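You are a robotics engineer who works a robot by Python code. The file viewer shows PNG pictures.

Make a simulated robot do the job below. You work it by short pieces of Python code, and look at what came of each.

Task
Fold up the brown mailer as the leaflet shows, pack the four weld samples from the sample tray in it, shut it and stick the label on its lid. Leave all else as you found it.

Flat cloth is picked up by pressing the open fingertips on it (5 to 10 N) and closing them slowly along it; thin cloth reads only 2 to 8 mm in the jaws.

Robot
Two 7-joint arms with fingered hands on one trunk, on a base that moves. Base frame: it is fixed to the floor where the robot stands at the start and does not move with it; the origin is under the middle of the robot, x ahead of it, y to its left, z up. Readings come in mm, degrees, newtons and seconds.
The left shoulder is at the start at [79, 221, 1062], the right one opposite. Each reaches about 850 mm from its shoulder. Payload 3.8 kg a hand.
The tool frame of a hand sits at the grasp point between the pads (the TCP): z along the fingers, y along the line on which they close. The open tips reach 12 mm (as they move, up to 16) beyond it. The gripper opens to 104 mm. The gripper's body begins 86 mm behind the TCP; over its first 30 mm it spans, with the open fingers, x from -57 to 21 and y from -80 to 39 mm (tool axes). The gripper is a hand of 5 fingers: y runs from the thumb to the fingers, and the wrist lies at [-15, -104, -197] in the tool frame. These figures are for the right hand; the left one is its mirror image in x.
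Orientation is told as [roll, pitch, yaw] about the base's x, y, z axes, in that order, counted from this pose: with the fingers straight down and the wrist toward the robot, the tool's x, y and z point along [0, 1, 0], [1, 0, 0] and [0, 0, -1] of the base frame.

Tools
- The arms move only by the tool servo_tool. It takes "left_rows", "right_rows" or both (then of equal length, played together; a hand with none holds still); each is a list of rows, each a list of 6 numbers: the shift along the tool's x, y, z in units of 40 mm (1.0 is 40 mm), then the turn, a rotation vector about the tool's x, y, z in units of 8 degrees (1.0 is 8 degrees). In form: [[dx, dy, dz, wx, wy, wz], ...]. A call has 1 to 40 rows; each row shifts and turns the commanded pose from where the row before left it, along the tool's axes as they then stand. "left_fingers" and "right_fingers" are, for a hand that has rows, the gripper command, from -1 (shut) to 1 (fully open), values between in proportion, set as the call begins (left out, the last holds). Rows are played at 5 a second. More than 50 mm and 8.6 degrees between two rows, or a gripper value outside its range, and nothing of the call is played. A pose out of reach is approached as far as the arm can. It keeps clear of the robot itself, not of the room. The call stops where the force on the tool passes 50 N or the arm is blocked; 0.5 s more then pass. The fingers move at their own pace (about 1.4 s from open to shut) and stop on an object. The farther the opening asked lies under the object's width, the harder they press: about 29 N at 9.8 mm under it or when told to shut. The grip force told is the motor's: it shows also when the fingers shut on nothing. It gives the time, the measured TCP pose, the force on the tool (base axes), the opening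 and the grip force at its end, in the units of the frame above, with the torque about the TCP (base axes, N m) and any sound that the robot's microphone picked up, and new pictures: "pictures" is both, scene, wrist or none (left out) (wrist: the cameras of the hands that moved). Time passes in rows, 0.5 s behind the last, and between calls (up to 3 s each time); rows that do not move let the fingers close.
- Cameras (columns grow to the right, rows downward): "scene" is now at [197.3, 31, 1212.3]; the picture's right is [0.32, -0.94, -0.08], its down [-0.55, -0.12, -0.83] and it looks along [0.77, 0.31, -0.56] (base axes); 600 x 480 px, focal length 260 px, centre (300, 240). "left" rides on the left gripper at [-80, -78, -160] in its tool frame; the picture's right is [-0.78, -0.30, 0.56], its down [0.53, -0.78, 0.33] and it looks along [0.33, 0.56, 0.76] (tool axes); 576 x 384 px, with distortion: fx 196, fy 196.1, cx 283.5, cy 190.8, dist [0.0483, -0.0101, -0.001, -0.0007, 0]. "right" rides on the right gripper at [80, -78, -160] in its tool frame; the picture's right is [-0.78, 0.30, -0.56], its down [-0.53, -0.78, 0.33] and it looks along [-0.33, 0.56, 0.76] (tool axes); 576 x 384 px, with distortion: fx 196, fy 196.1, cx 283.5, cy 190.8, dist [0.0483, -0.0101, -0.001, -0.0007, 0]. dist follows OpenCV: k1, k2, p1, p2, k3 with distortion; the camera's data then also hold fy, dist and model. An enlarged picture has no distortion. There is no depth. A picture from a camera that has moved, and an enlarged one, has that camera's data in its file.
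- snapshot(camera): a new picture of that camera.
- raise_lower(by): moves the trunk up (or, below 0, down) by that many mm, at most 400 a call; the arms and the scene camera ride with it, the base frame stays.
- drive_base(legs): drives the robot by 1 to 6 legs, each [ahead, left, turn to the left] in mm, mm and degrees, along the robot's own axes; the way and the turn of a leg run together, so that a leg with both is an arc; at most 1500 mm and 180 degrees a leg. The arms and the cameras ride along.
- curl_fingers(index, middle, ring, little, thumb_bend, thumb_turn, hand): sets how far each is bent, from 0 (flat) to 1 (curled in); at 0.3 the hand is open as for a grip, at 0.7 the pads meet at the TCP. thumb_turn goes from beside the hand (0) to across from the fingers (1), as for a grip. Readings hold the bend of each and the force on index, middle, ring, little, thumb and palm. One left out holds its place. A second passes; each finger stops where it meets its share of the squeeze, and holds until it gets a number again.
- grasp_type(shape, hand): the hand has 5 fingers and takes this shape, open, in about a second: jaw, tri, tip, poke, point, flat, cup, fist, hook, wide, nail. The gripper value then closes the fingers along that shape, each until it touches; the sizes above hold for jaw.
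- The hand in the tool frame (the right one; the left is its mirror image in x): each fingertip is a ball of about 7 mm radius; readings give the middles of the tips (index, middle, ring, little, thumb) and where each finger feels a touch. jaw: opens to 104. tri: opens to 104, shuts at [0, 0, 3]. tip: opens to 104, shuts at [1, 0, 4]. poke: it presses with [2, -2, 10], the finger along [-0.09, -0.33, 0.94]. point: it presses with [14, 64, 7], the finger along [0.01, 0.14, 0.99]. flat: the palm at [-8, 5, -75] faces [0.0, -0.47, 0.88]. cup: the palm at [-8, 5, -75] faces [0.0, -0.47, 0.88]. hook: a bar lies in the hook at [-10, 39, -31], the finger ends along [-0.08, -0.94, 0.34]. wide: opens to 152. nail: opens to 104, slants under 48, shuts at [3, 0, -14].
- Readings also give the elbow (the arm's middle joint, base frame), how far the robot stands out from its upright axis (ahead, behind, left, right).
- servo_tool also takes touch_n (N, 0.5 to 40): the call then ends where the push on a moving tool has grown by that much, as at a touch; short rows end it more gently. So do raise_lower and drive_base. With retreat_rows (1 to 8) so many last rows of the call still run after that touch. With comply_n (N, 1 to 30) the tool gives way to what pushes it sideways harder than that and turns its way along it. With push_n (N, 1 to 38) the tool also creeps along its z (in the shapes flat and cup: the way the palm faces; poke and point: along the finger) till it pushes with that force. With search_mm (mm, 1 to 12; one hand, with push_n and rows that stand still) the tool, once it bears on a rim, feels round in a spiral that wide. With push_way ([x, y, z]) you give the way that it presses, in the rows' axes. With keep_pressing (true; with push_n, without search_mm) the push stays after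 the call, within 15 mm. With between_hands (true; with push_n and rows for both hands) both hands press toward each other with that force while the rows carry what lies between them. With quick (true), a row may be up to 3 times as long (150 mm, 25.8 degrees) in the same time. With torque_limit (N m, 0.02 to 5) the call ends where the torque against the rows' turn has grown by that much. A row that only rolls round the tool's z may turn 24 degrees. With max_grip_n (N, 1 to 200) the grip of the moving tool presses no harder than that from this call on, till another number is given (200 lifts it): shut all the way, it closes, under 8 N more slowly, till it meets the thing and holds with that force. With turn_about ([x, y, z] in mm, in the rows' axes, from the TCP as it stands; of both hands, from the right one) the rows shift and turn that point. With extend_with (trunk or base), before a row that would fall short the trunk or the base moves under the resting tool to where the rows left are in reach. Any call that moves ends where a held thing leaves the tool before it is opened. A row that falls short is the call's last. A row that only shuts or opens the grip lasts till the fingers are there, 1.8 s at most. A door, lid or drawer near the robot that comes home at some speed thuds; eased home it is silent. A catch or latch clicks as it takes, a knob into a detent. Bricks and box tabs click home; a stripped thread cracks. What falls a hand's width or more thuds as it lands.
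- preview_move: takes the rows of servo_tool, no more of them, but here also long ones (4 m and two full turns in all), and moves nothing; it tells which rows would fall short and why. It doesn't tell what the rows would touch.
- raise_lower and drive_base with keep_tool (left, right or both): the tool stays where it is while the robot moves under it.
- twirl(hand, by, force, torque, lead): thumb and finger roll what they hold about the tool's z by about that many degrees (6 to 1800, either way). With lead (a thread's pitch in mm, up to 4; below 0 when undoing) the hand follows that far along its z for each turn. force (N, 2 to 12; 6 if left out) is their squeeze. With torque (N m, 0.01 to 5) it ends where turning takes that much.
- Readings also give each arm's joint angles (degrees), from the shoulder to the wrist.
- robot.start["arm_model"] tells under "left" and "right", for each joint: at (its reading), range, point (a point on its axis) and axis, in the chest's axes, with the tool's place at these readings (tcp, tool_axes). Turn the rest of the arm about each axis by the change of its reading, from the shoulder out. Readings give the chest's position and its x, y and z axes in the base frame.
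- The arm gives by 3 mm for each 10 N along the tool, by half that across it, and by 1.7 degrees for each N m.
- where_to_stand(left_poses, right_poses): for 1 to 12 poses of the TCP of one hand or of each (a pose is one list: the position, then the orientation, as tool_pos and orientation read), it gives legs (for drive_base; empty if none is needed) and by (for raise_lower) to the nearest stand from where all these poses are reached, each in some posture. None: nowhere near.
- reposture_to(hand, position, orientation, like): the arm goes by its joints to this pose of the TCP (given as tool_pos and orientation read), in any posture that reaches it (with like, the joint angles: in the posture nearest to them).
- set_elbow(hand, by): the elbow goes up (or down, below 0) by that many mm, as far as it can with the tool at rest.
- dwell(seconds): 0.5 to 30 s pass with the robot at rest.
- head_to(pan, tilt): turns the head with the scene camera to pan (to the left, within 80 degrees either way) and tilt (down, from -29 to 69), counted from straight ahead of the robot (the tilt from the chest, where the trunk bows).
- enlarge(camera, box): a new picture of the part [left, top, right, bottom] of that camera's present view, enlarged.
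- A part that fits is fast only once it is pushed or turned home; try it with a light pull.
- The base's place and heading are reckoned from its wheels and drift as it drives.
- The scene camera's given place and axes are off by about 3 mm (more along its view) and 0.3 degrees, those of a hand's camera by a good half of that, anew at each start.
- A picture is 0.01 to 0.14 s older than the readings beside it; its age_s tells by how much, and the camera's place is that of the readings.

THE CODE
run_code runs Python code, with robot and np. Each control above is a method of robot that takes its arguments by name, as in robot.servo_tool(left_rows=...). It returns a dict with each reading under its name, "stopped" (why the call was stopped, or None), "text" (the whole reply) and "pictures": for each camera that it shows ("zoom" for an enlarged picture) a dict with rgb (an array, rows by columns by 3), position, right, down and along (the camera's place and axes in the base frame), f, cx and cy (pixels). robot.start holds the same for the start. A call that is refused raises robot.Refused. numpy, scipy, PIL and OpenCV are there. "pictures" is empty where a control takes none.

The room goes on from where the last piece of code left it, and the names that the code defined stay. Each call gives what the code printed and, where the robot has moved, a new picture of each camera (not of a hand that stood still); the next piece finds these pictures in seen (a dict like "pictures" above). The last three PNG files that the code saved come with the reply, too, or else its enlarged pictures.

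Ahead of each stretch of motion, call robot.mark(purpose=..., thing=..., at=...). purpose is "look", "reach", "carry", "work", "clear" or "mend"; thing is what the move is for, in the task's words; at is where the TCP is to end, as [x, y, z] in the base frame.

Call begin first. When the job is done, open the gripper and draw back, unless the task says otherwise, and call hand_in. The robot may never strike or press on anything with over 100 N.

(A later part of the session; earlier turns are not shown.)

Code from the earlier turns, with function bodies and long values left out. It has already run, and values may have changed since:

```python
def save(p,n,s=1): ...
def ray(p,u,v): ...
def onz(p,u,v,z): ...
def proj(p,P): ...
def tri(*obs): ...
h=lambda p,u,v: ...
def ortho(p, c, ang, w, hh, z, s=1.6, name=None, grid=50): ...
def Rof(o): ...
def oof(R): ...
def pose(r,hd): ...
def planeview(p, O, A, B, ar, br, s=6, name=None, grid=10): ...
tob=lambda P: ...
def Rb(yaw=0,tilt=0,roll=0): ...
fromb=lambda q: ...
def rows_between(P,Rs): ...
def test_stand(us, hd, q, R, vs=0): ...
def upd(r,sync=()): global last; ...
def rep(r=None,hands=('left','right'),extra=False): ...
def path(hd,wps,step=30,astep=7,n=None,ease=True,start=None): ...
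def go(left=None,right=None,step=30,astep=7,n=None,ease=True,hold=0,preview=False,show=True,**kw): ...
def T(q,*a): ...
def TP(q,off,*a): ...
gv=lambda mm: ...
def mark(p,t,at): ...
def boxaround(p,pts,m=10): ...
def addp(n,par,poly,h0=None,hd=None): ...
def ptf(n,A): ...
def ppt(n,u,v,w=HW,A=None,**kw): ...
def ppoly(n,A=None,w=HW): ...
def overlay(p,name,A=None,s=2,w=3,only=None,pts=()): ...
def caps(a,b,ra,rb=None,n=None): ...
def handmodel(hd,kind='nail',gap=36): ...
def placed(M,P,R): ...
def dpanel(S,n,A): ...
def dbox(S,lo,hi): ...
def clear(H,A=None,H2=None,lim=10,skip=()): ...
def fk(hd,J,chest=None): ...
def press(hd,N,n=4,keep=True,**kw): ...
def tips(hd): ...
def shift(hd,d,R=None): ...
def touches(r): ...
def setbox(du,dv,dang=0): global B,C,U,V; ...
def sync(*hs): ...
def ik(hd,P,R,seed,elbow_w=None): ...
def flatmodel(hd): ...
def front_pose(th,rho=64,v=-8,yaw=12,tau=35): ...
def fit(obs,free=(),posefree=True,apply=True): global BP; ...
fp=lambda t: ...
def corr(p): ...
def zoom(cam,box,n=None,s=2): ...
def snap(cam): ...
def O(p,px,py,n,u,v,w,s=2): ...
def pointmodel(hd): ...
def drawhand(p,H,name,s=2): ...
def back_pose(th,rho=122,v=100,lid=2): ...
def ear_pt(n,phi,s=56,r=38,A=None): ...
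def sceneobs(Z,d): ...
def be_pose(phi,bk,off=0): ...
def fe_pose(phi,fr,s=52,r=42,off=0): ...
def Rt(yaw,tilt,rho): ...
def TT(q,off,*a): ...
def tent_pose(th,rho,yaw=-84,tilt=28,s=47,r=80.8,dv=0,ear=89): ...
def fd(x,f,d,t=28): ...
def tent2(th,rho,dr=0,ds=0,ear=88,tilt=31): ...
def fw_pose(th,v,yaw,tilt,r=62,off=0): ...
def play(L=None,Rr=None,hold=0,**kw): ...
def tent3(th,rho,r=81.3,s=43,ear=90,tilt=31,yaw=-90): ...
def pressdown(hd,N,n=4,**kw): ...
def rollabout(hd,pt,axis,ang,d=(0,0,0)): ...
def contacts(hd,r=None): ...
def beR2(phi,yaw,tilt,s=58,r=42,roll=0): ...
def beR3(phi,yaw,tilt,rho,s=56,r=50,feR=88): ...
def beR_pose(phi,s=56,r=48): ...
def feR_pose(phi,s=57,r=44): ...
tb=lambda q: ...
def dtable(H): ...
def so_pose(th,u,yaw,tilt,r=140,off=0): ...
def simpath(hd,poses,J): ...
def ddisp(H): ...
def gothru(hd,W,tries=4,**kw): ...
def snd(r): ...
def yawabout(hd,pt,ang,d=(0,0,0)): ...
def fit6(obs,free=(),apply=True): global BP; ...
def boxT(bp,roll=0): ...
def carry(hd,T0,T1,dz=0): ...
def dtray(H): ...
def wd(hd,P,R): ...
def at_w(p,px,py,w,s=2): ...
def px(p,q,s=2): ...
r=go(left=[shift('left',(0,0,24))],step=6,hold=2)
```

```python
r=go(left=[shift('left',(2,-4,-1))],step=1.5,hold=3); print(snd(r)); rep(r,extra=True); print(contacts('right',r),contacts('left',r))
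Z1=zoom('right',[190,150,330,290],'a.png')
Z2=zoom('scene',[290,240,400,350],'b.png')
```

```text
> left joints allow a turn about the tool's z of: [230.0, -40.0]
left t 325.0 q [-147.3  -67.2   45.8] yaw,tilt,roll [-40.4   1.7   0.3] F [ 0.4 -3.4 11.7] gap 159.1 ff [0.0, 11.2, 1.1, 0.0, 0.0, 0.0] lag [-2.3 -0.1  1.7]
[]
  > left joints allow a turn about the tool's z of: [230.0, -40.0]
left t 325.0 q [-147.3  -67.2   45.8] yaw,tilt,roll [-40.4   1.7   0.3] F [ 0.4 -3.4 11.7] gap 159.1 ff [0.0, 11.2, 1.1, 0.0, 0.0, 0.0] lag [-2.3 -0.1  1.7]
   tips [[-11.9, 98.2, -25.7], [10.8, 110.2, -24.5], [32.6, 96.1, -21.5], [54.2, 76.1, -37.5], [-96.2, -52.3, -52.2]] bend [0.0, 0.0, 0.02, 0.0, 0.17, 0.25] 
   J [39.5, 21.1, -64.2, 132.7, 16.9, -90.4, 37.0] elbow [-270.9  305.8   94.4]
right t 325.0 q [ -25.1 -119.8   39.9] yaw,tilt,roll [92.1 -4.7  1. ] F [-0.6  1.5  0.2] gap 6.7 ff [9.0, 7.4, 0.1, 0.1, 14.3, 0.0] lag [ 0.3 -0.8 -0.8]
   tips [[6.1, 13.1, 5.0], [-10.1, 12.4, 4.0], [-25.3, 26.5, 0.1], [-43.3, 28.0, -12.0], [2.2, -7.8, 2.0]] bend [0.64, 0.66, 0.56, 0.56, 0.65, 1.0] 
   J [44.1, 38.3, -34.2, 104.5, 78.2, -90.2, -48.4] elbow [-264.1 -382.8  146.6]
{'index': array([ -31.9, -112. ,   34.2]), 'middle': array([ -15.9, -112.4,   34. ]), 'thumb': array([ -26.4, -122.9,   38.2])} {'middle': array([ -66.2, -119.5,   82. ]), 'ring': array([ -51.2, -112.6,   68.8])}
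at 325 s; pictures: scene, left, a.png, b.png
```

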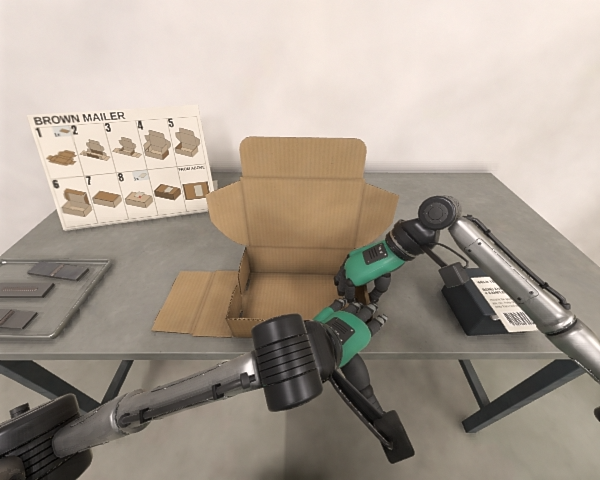

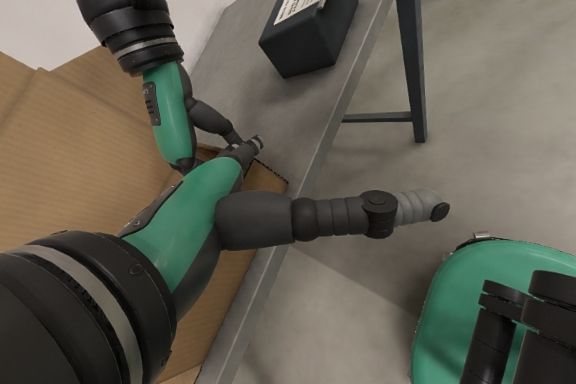

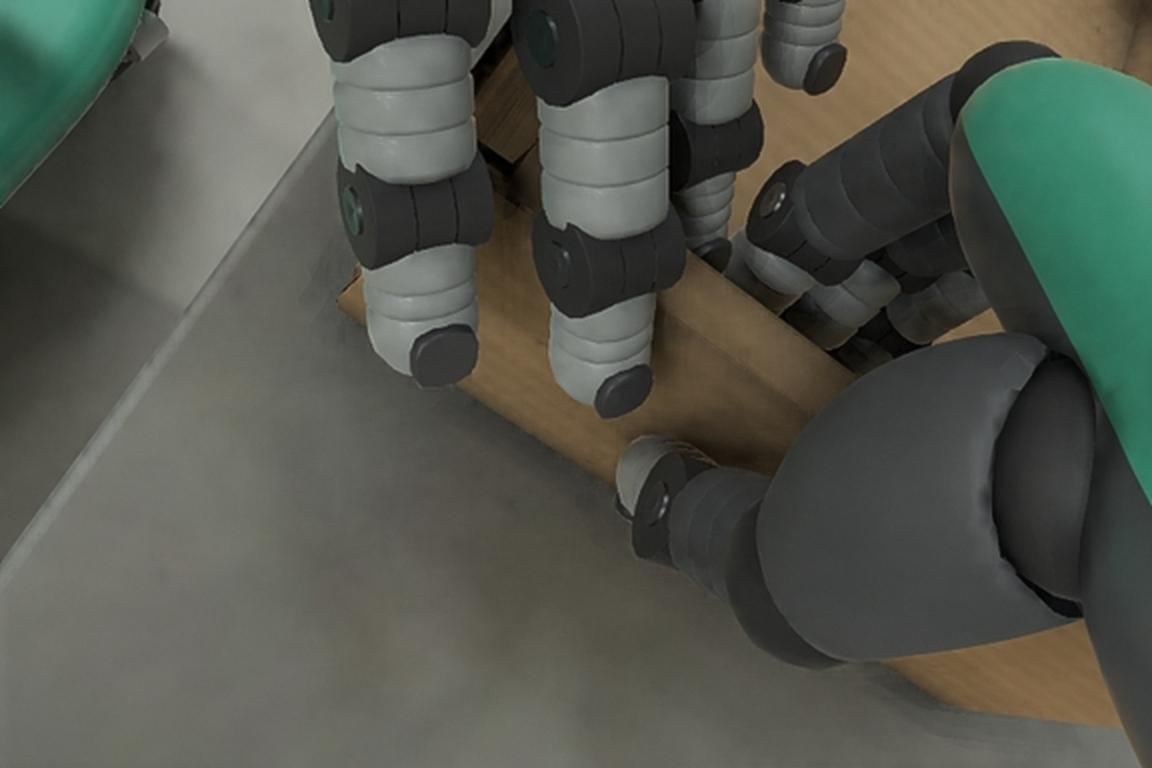

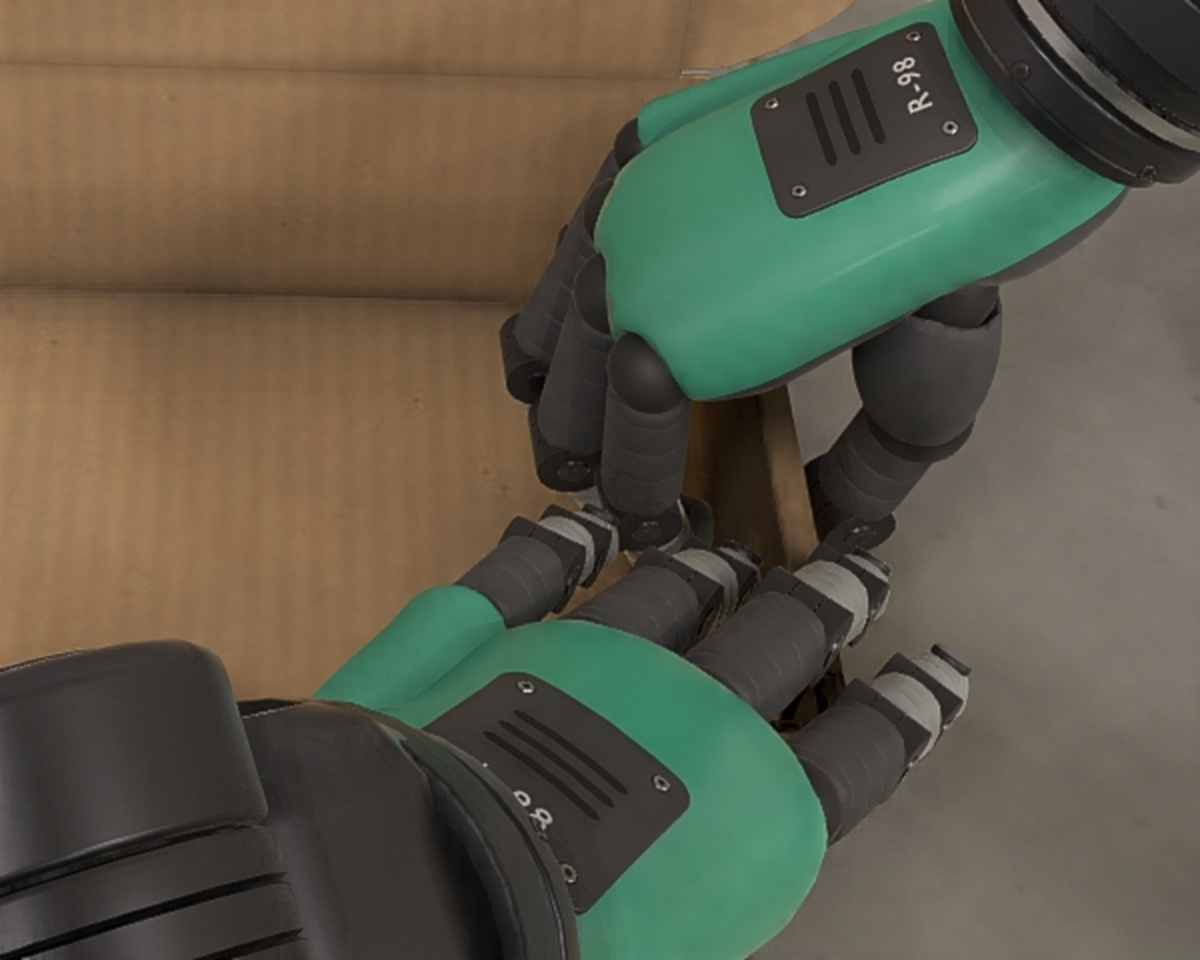

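```python
def bright(p,n,g=0.55,s=2):
    a=(255*(p['rgb']/255.)**g).astype(np.uint8); save(a,n,s)
Z3=zoom('left',[170,115,250,185],None); bright(Z3,'a.png')
Z1=zoom('right',[225,150,275,200],None); bright(Z1,'b.png')
Z2=zoom('scene',[335,270,385,335],None); bright(Z2,'c.png')
print(tob(Z3['position']))
```

```text
[-262.3  -76.1  201.8]
at 325 s; pictures: a.png, b.png, c.png
```

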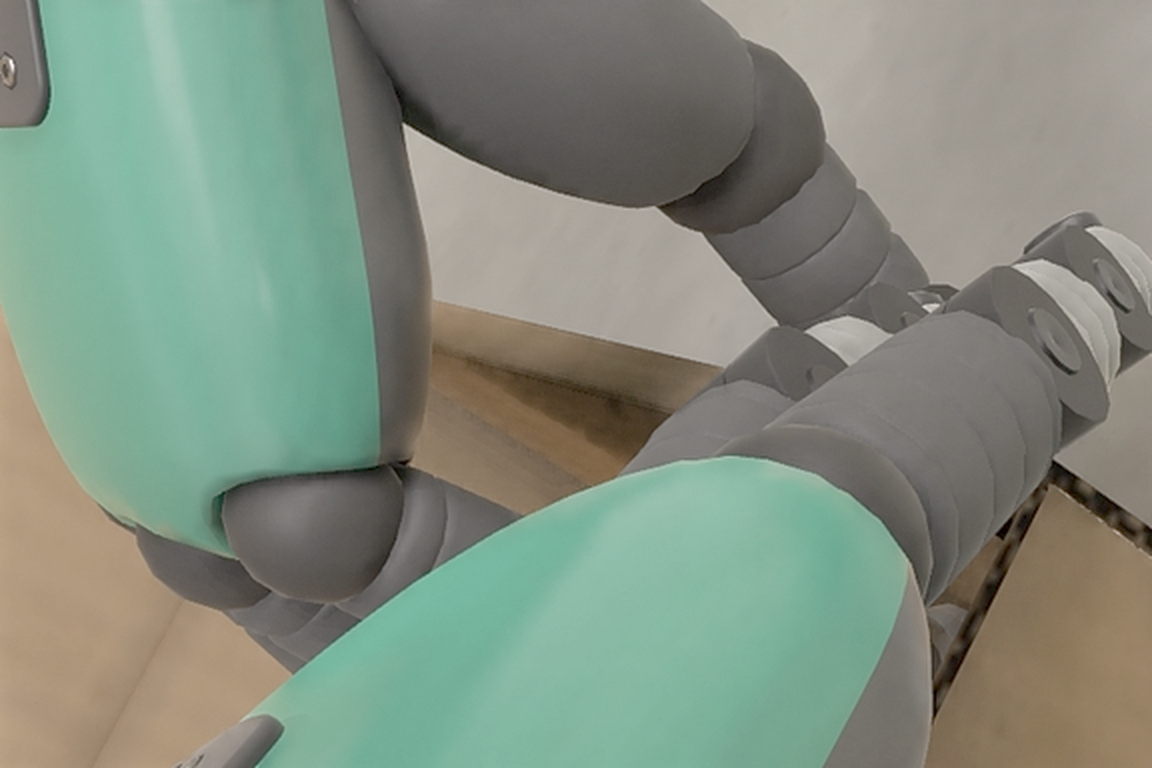

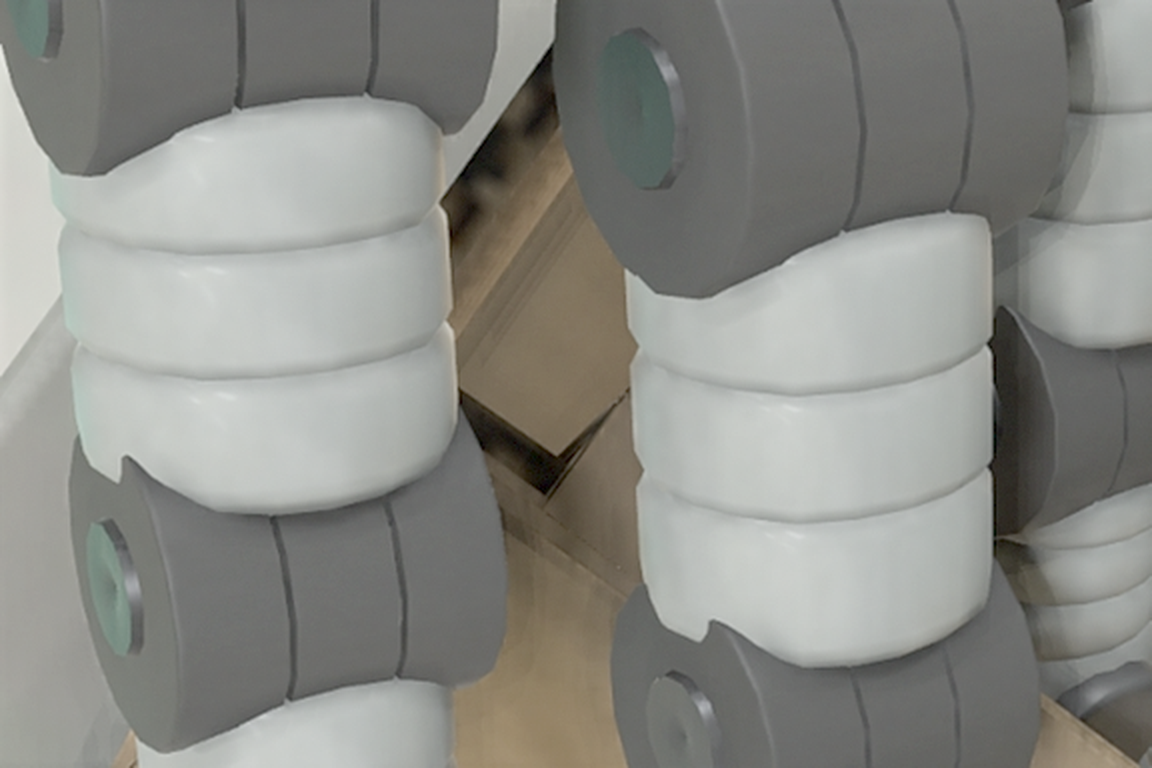

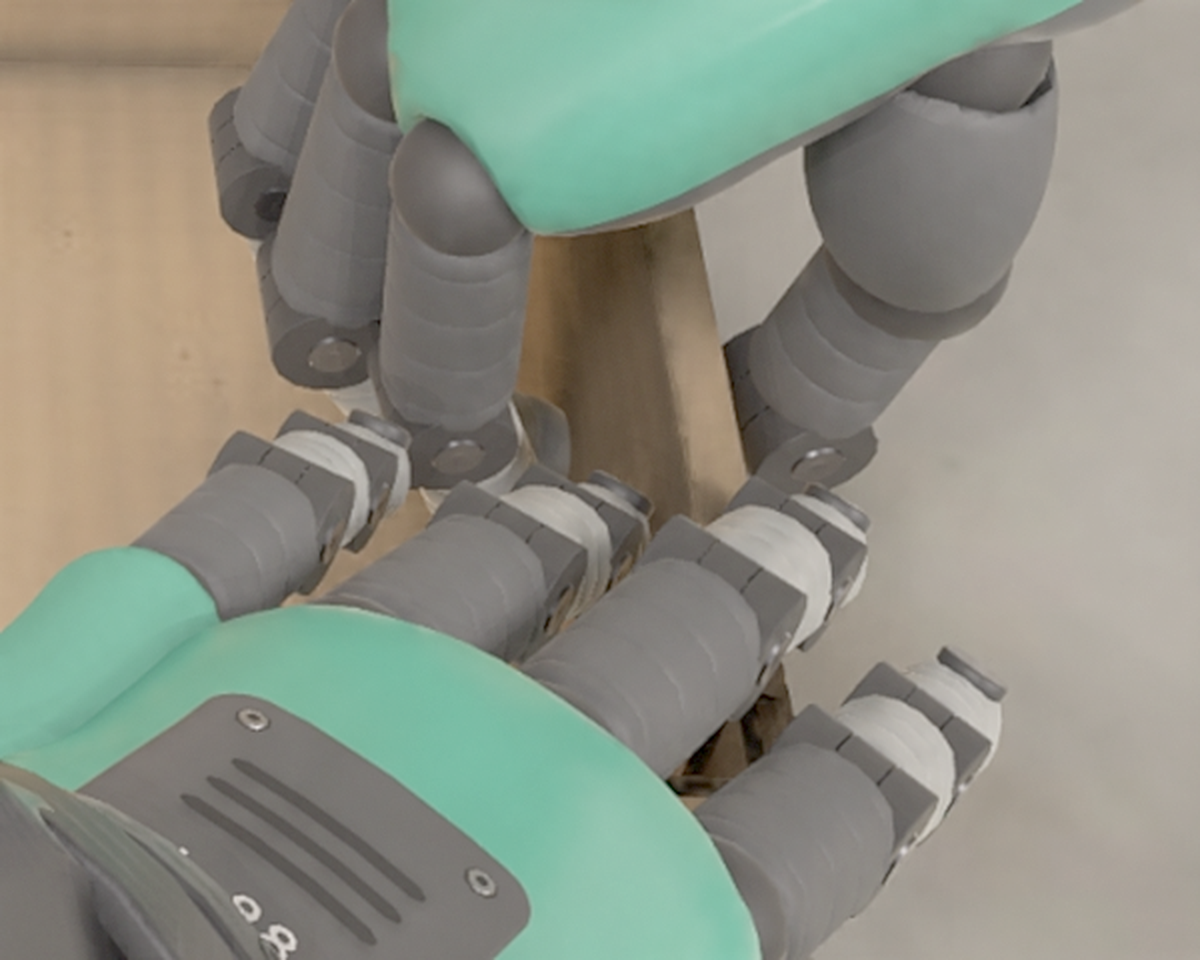

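```python
r=go(left=[shift('left',(0,1,12))],step=4,hold=4); print(snd(r)); rep(r,extra=True); print(contacts('right',r),contacts('left',r))
Z1=zoom('right',[190,150,330,290],'a.png')
Z2=zoom('scene',[335,270,385,335],None); bright(Z2,'c.png')
```

```text
> left joints allow a turn about the tool's z of: [230.0, -50.0]
left t 327.3 q [-148.7  -64.5   52.8] yaw,tilt,roll [-40.   -0.5   0.1] F [ 0.6 -1.2  1.3] gap 159.1 ff [0.0, 2.8, 0.3, 0.0, 0.1, 0.1] lag [-0.8 -1.8  6.7]
[]
  > left joints allow a turn about the tool's z of: [230.0, -50.0]
left t 327.3 q [-148.7  -64.5   52.8] yaw,tilt,roll [-40.   -0.5   0.1] F [ 0.6 -1.2  1.3] gap 159.1 ff [0.0, 2.8, 0.3, 0.0, 0.1, 0.1] lag [-0.8 -1.8  6.7]
   tips [[-11.9, 98.2, -25.7], [7.9, 108.7, -23.2], [33.0, 98.1, -24.0], [54.2, 76.1, -37.5], [-96.2, -52.3, -52.2]] bend [0.0, 0.0, 0.0, 0.0, 0.17, 0.25] 
   J [40.5, 19.7, -62.9, 132.3, 19.4, -93.6, 36.8] elbow [-261.9  300.6   94.9]
right t 327.3 q [ -24.7 -119.9   40.1] yaw,tilt,roll [92.1 -4.8  1.1] F [-0.4  1.2 -0.2] gap 4.9 ff [8.9, 7.1, 0.1, 0.0, 14.5, 0.1] lag [-0.1 -0.8 -1. ]
   tips [[6.1, 13.1, 5.0], [-9.2, 10.7, 2.9], [-25.3, 26.5, 0.1], [-43.3, 28.0, -12.0], [2.1, -7.1, 2.0]] bend [0.65, 0.68, 0.56, 0.56, 0.65, 1.0] 
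   J [44.1, 38.4, -34.1, 104.6, 78.3, -90.3, -48.4] elbow [-264.1 -382.8  146.6]
{'index': array([ -32.4, -113.1,   35. ]), 'middle': array([ -14.9, -114.5,   35.6]), 'thumb': array([ -26.4, -122.3,   38.6])} {'middle': array([ -68.8, -115.5,   82.3])}
at 327 s; pictures: scene, left, a.png, c.png
```

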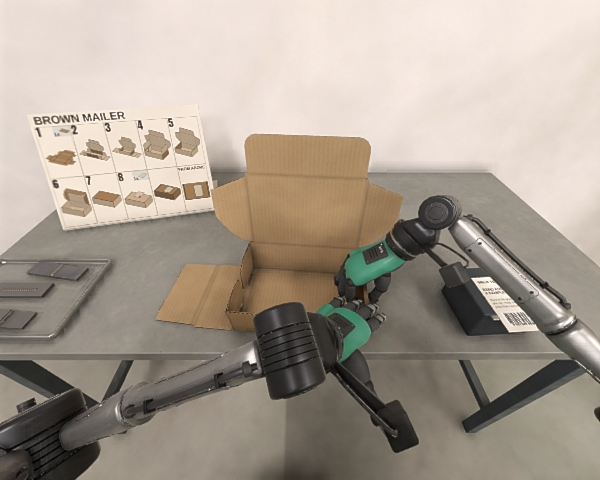

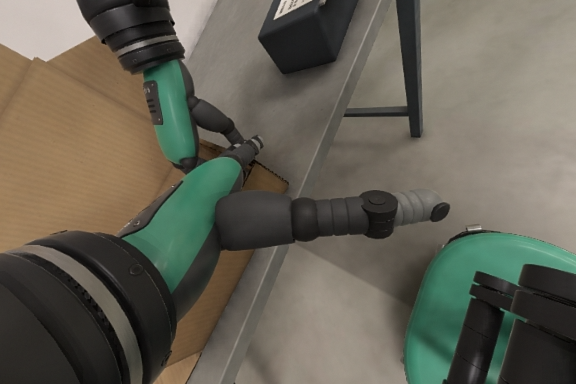

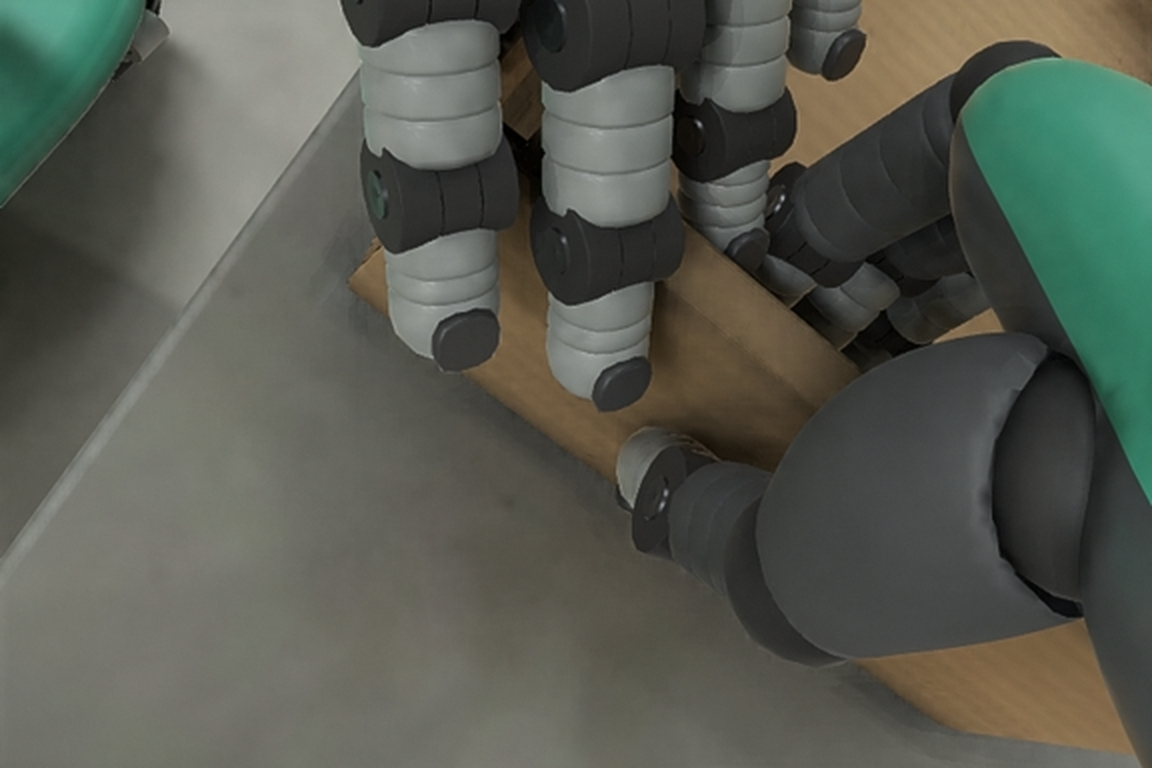

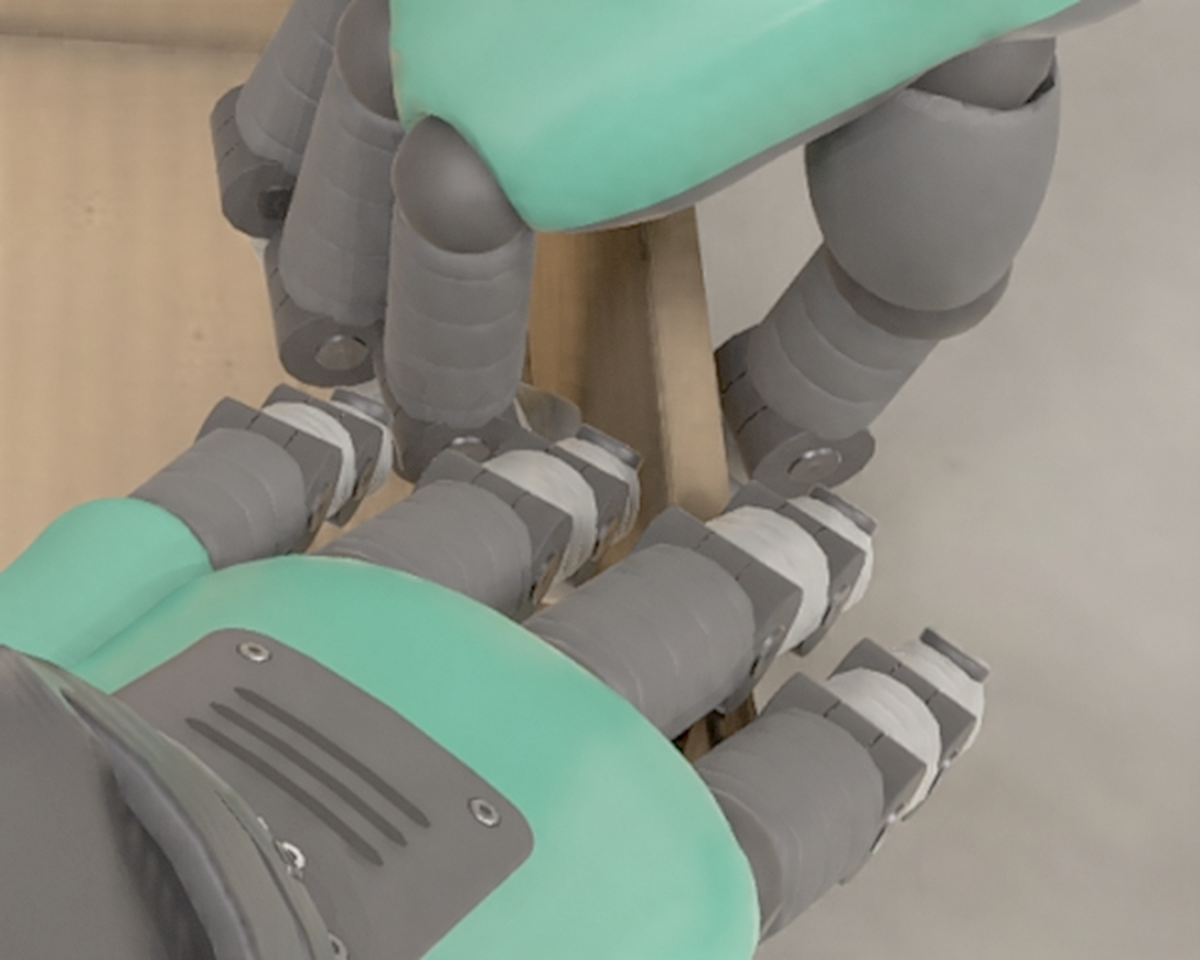

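```python
sync('left')
r=go(left=[shift('left',(-1,1.5,-17))],step=4,hold=4); print(snd(r)); rep(r,extra=True); print(contacts('right',r),contacts('left',r))
Z1=zoom('right',[190,150,330,290],'a.png')
Z2=zoom('scene',[335,270,385,335],None); bright(Z2,'c.png')
```

```text
> left joints allow a turn about the tool's z of: [230.0, -40.0]
left t 329.8 q [-147.2  -65.8   43.6] yaw,tilt,roll [-39.9   2.5   0.6] F [ 0.3 -2.  13.7] gap 159.1 ff [0.0, 13.5, 7.6, 0.0, 0.1, 0.1] lag [-2.5  2.8 -7.8]
[]
  > left joints allow a turn about the tool's z of: [230.0, -40.0]
left t 329.8 q [-147.2  -65.8   43.6] yaw,tilt,roll [-39.9   2.5   0.6] F [ 0.3 -2.  13.7] gap 159.1 ff [0.0, 13.5, 7.6, 0.0, 0.1, 0.1] lag [-2.5  2.8 -7.8]
   tips [[-11.9, 98.2, -25.7], [11.4, 108.1, -22.2], [32.3, 94.9, -21.7], [54.2, 76.1, -37.5], [-96.2, -52.3, -52.2]] bend [0.0, 0.0, 0.02, 0.0, 0.17, 0.25] 
   J [38.8, 21.8, -64.5, 133.1, 15.5, -89.5, 37.2] elbow [-276.8  310.4   91.6]
right t 329.8 q [ -24.5 -120.    37.8] yaw,tilt,roll [92.1 -4.8  0.9] F [ 2.  -1.9  0.3] gap 5.4 ff [8.9, 5.4, 0.0, 0.0, 15.8, 0.0] lag [-0.3 -0.6  1.3]
   tips [[6.1, 13.1, 5.0], [-10.2, 8.7, 3.7], [-25.3, 26.5, 0.1], [-43.3, 28.0, -12.0], [2.8, -6.3, 2.0]] bend [0.65, 0.7, 0.56, 0.56, 0.66, 1.0] 
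   J [44.1, 38.4, -34.1, 104.5, 78.2, -90.2, -48.5] elbow [-264.1 -382.8  146.6]
{'index': array([ -32.5, -113.1,   31.9]), 'middle': array([ -15.2, -115.7,   34.6]), 'thumb': array([ -26.7, -122.9,   37. ])} {'middle': array([ -67.7, -114.5,   81.6]), 'ring': array([ -51. , -109.3,   68.2])}
at 330 s; pictures: scene, left, a.png, c.png
```

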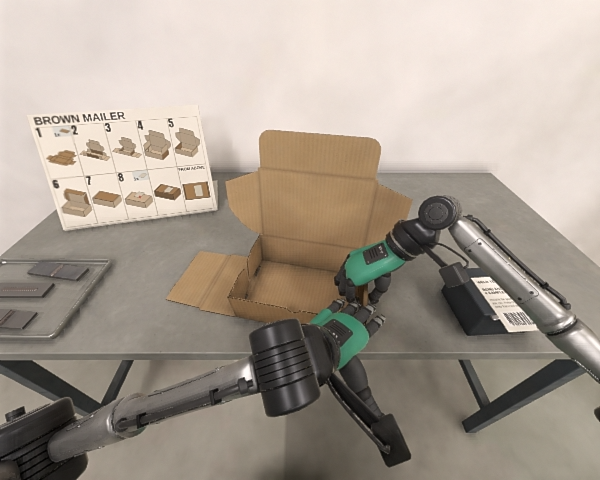

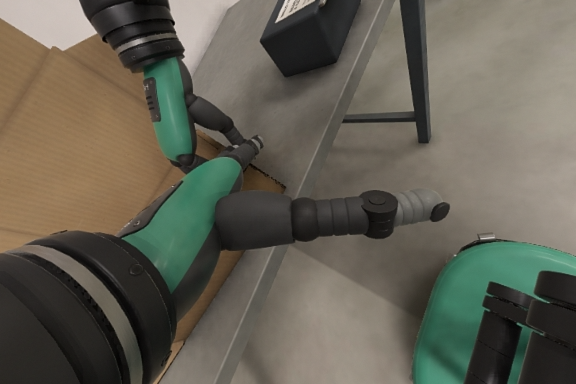

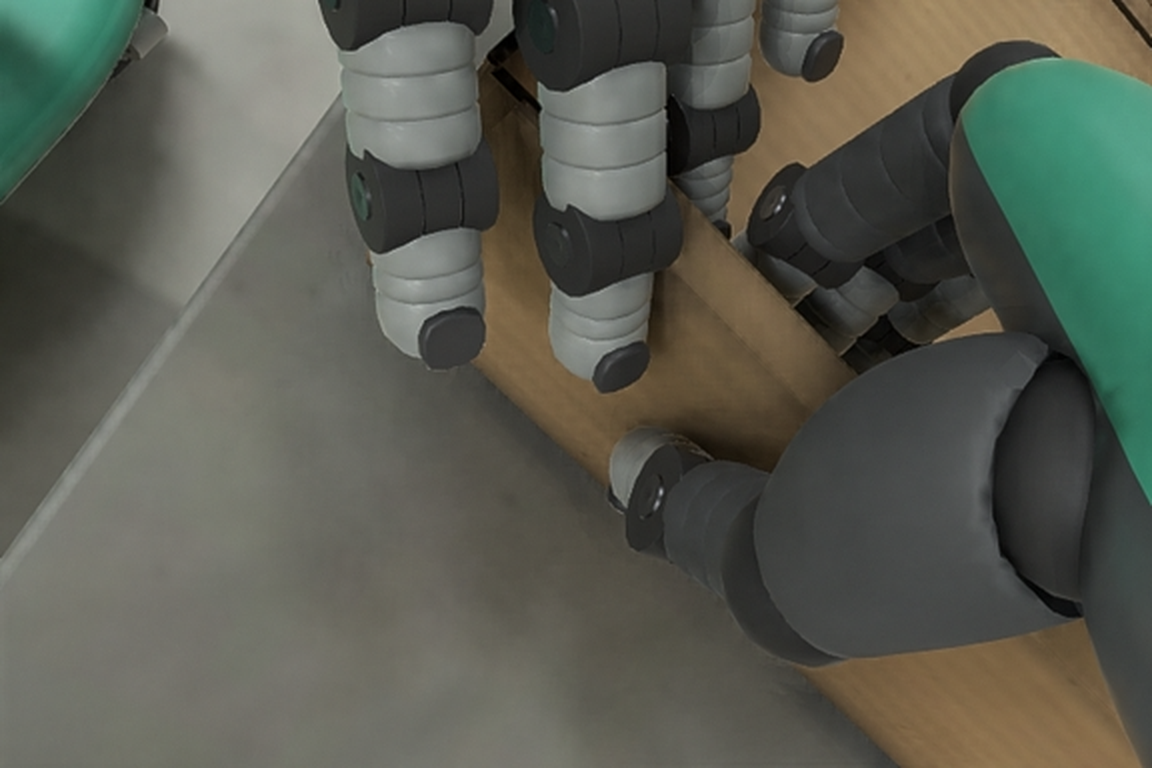

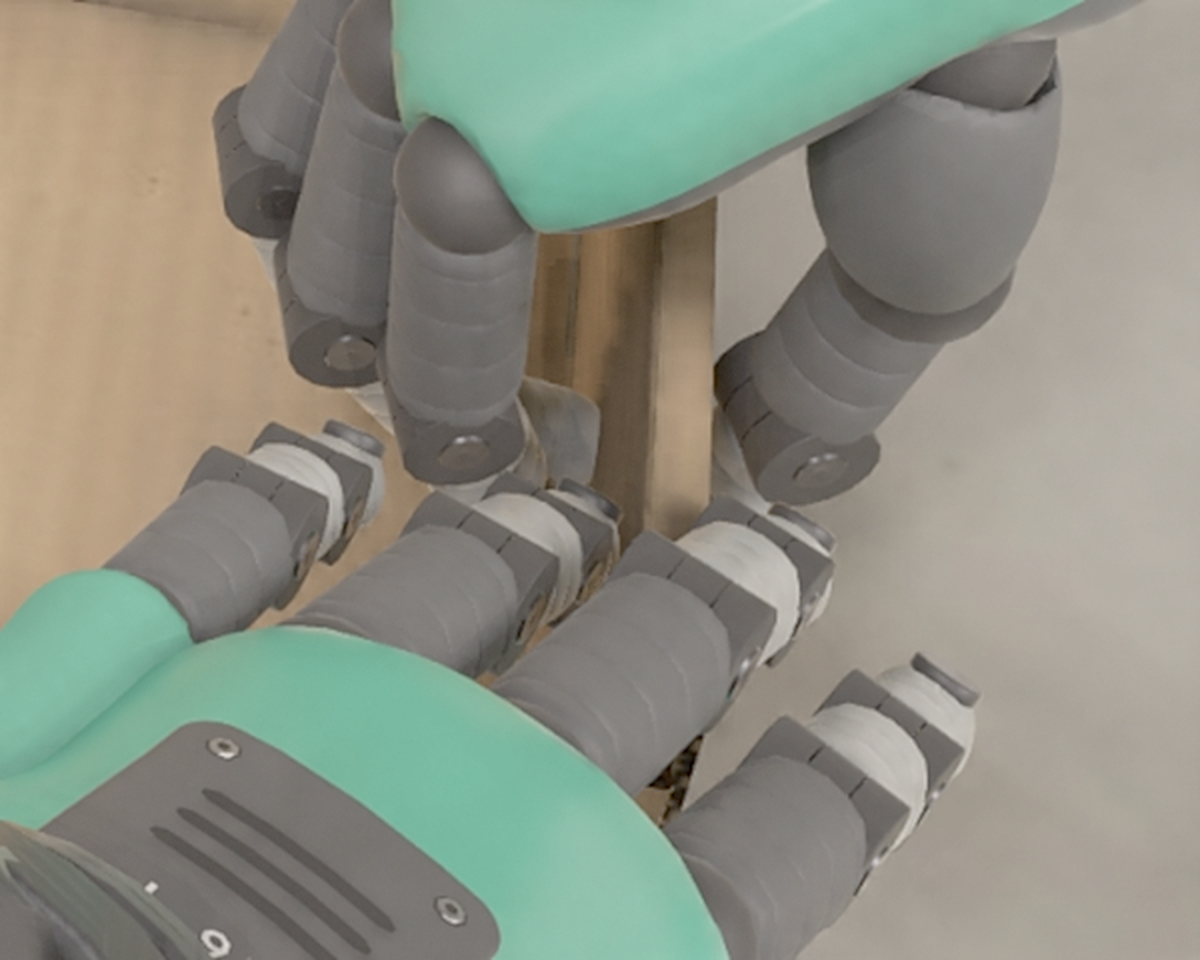

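```python
Z2=zoom('scene',[345,270,375,310],None); bright(Z2,'a.png',0.6)
Z3=zoom('left',[150,110,260,190],None); bright(Z3,'b.png')
Z1=zoom('right',[225,140,295,210],None); bright(Z1,'c.png')
```

```text
at 330 s; pictures: a.png, b.png, c.png
```

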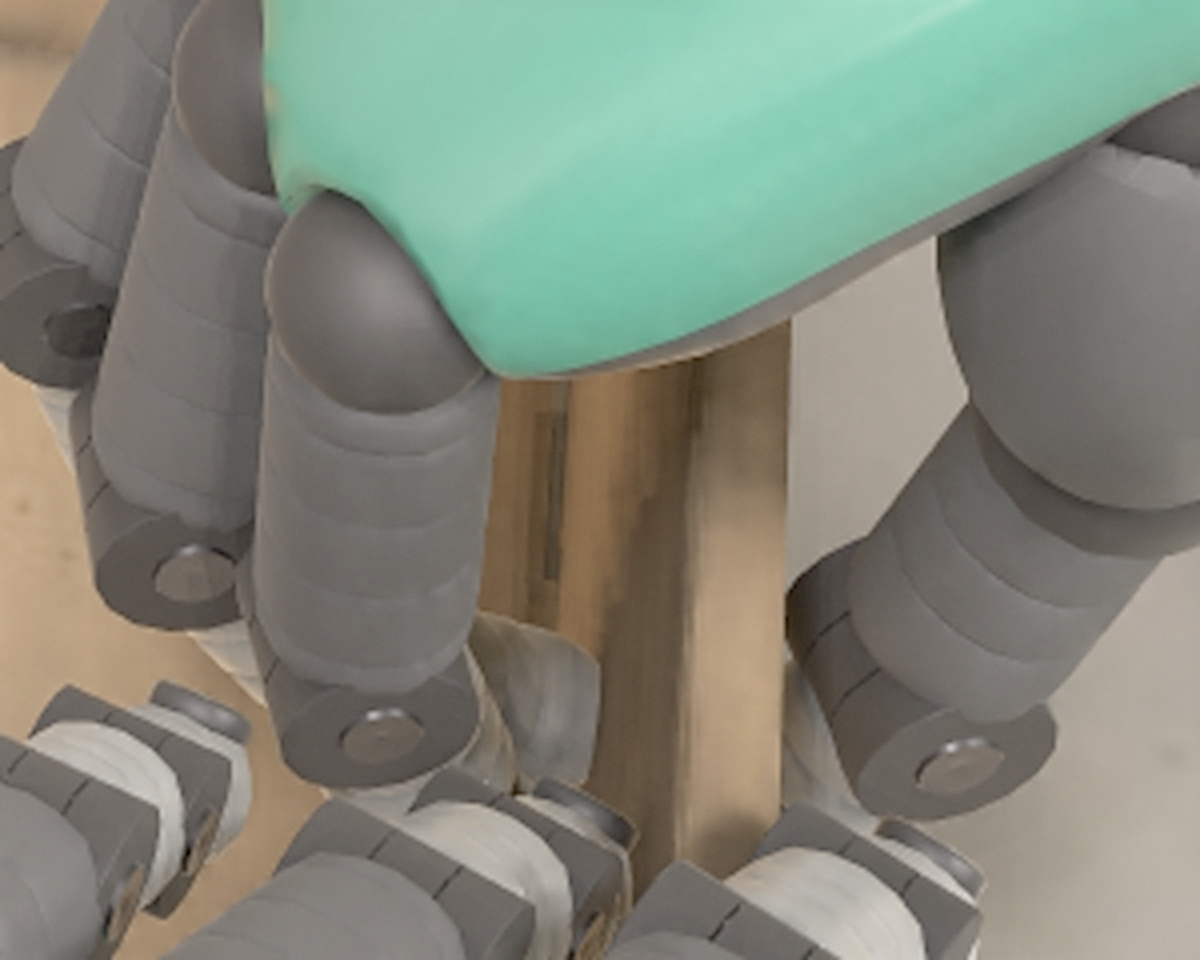

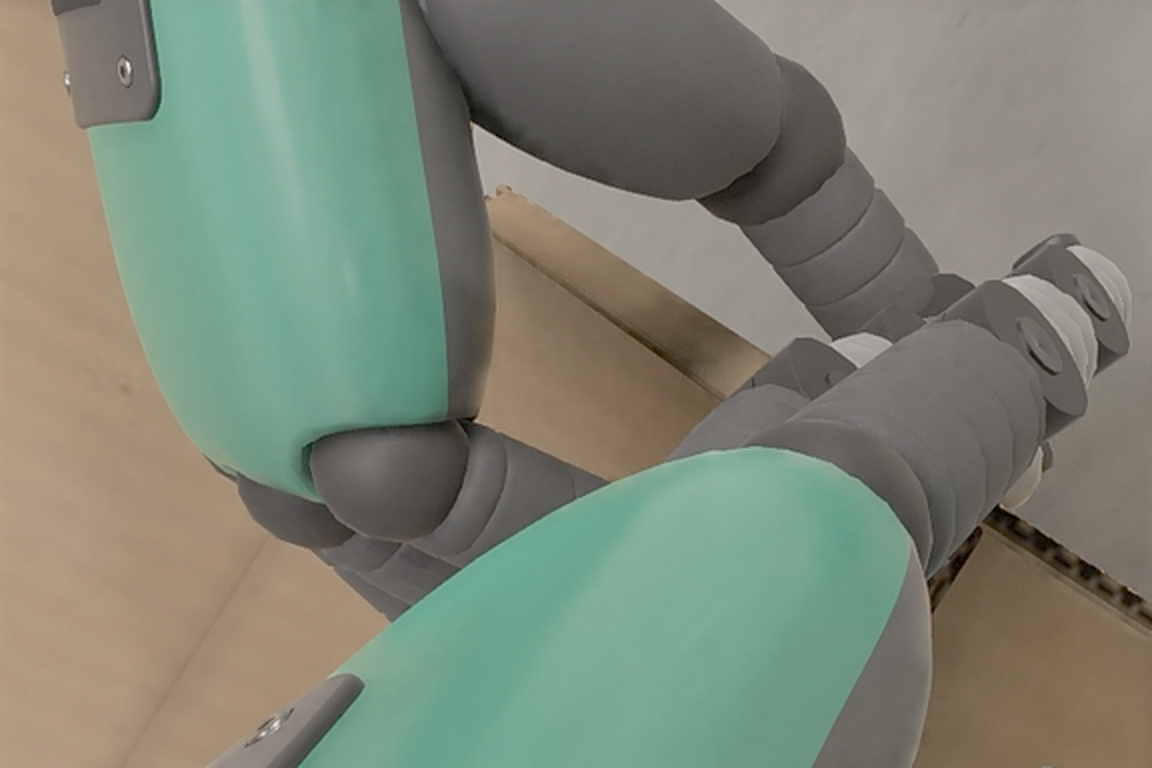

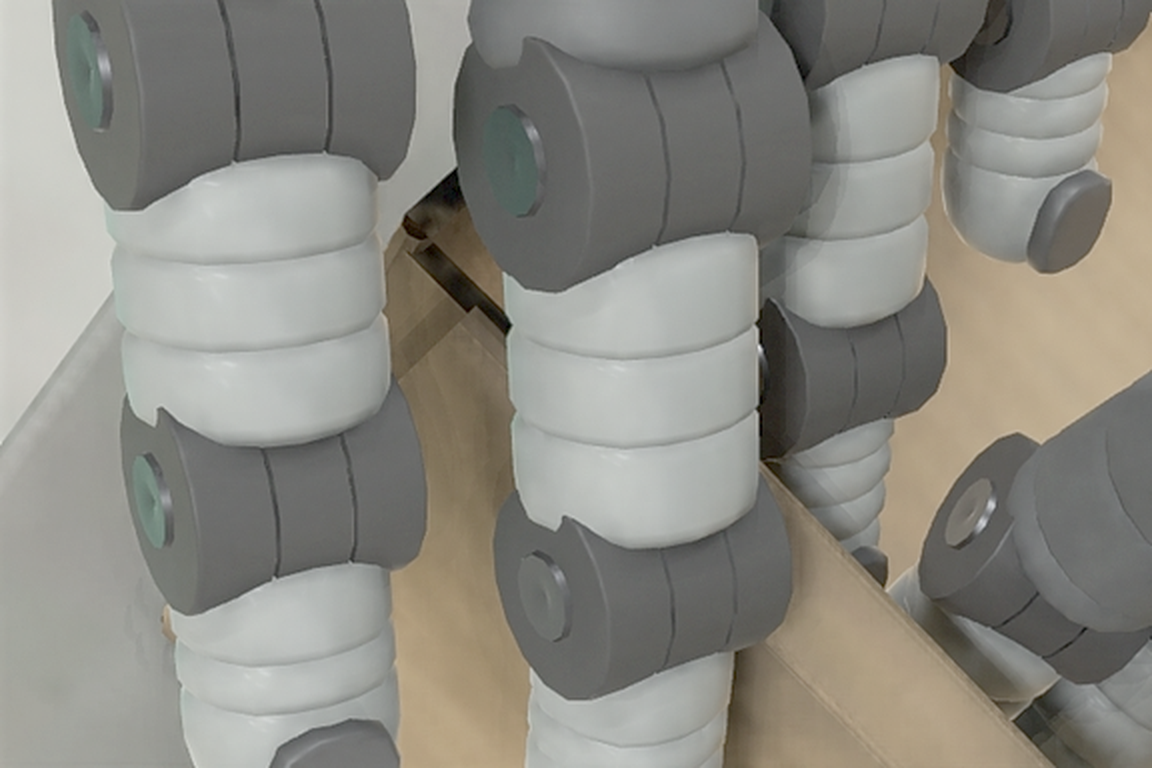

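```python
r=upd(robot.curl_fingers(hand='right',index=0.58,middle=0.58,thumb_bend=0.61)); rep(r,extra=True); print(snd(r)); print(contacts('right',r),contacts('left',r))
Z2=zoom('scene',[335,270,385,335],None); bright(Z2,'a.png',0.6)
Z1=zoom('right',[190,150,330,290],'b.png')
```

```text
left t 331.8 q [-147.2  -65.3   41.9] yaw,tilt,roll [-40.    1.9   0.5] F [-0.   0.3 12.3] gap 159.1 ff [0.0, 12.4, 5.6, 0.0, 0.0, 0.1] lag [-2.5  2.3 -6.1]
   tips [[-11.9, 98.2, -25.7], [9.7, 110.2, -25.8], [31.9, 94.9, -20.4], [54.2, 76.1, -37.5], [-96.2, -52.3, -52.2]] bend [0.0, 0.0, 0.01, 0.0, 0.17, 0.25] 
   J [38.8, 21.7, -64.4, 132.9, 16.0, -89.7, 37.0] elbow [-272.8  307.1   92.6]
right t 331.8 q [ -24.7 -120.2   40.3] yaw,tilt,roll [92.1 -4.7  0.9] F [-0.1  0.2 -0.3] gap 29.8 ff [0.0, 0.0, 0.0, 0.0, 0.0, 0.1] lag [-0.1 -0.5 -1.2]
   tips [[5.7, 24.0, 4.6], [-11.4, 23.0, 4.7], [-27.9, 25.5, -0.3], [-43.3, 28.0, -12.0], [-0.2, -19.6, 2.9]] bend [0.57, 0.57, 0.56, 0.56, 0.6, 1.0] 
   J [44.2, 38.3, -34.2, 104.5, 78.2, -90.3, -48.3] elbow [-263.9 -386.8  147.9]
[]
{} {'middle': array([ -67.4, -114.3,   80.1]), 'ring': array([ -50.2, -108.8,   66. ])}
at 332 s; pictures: scene, right, a.png, b.png
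```

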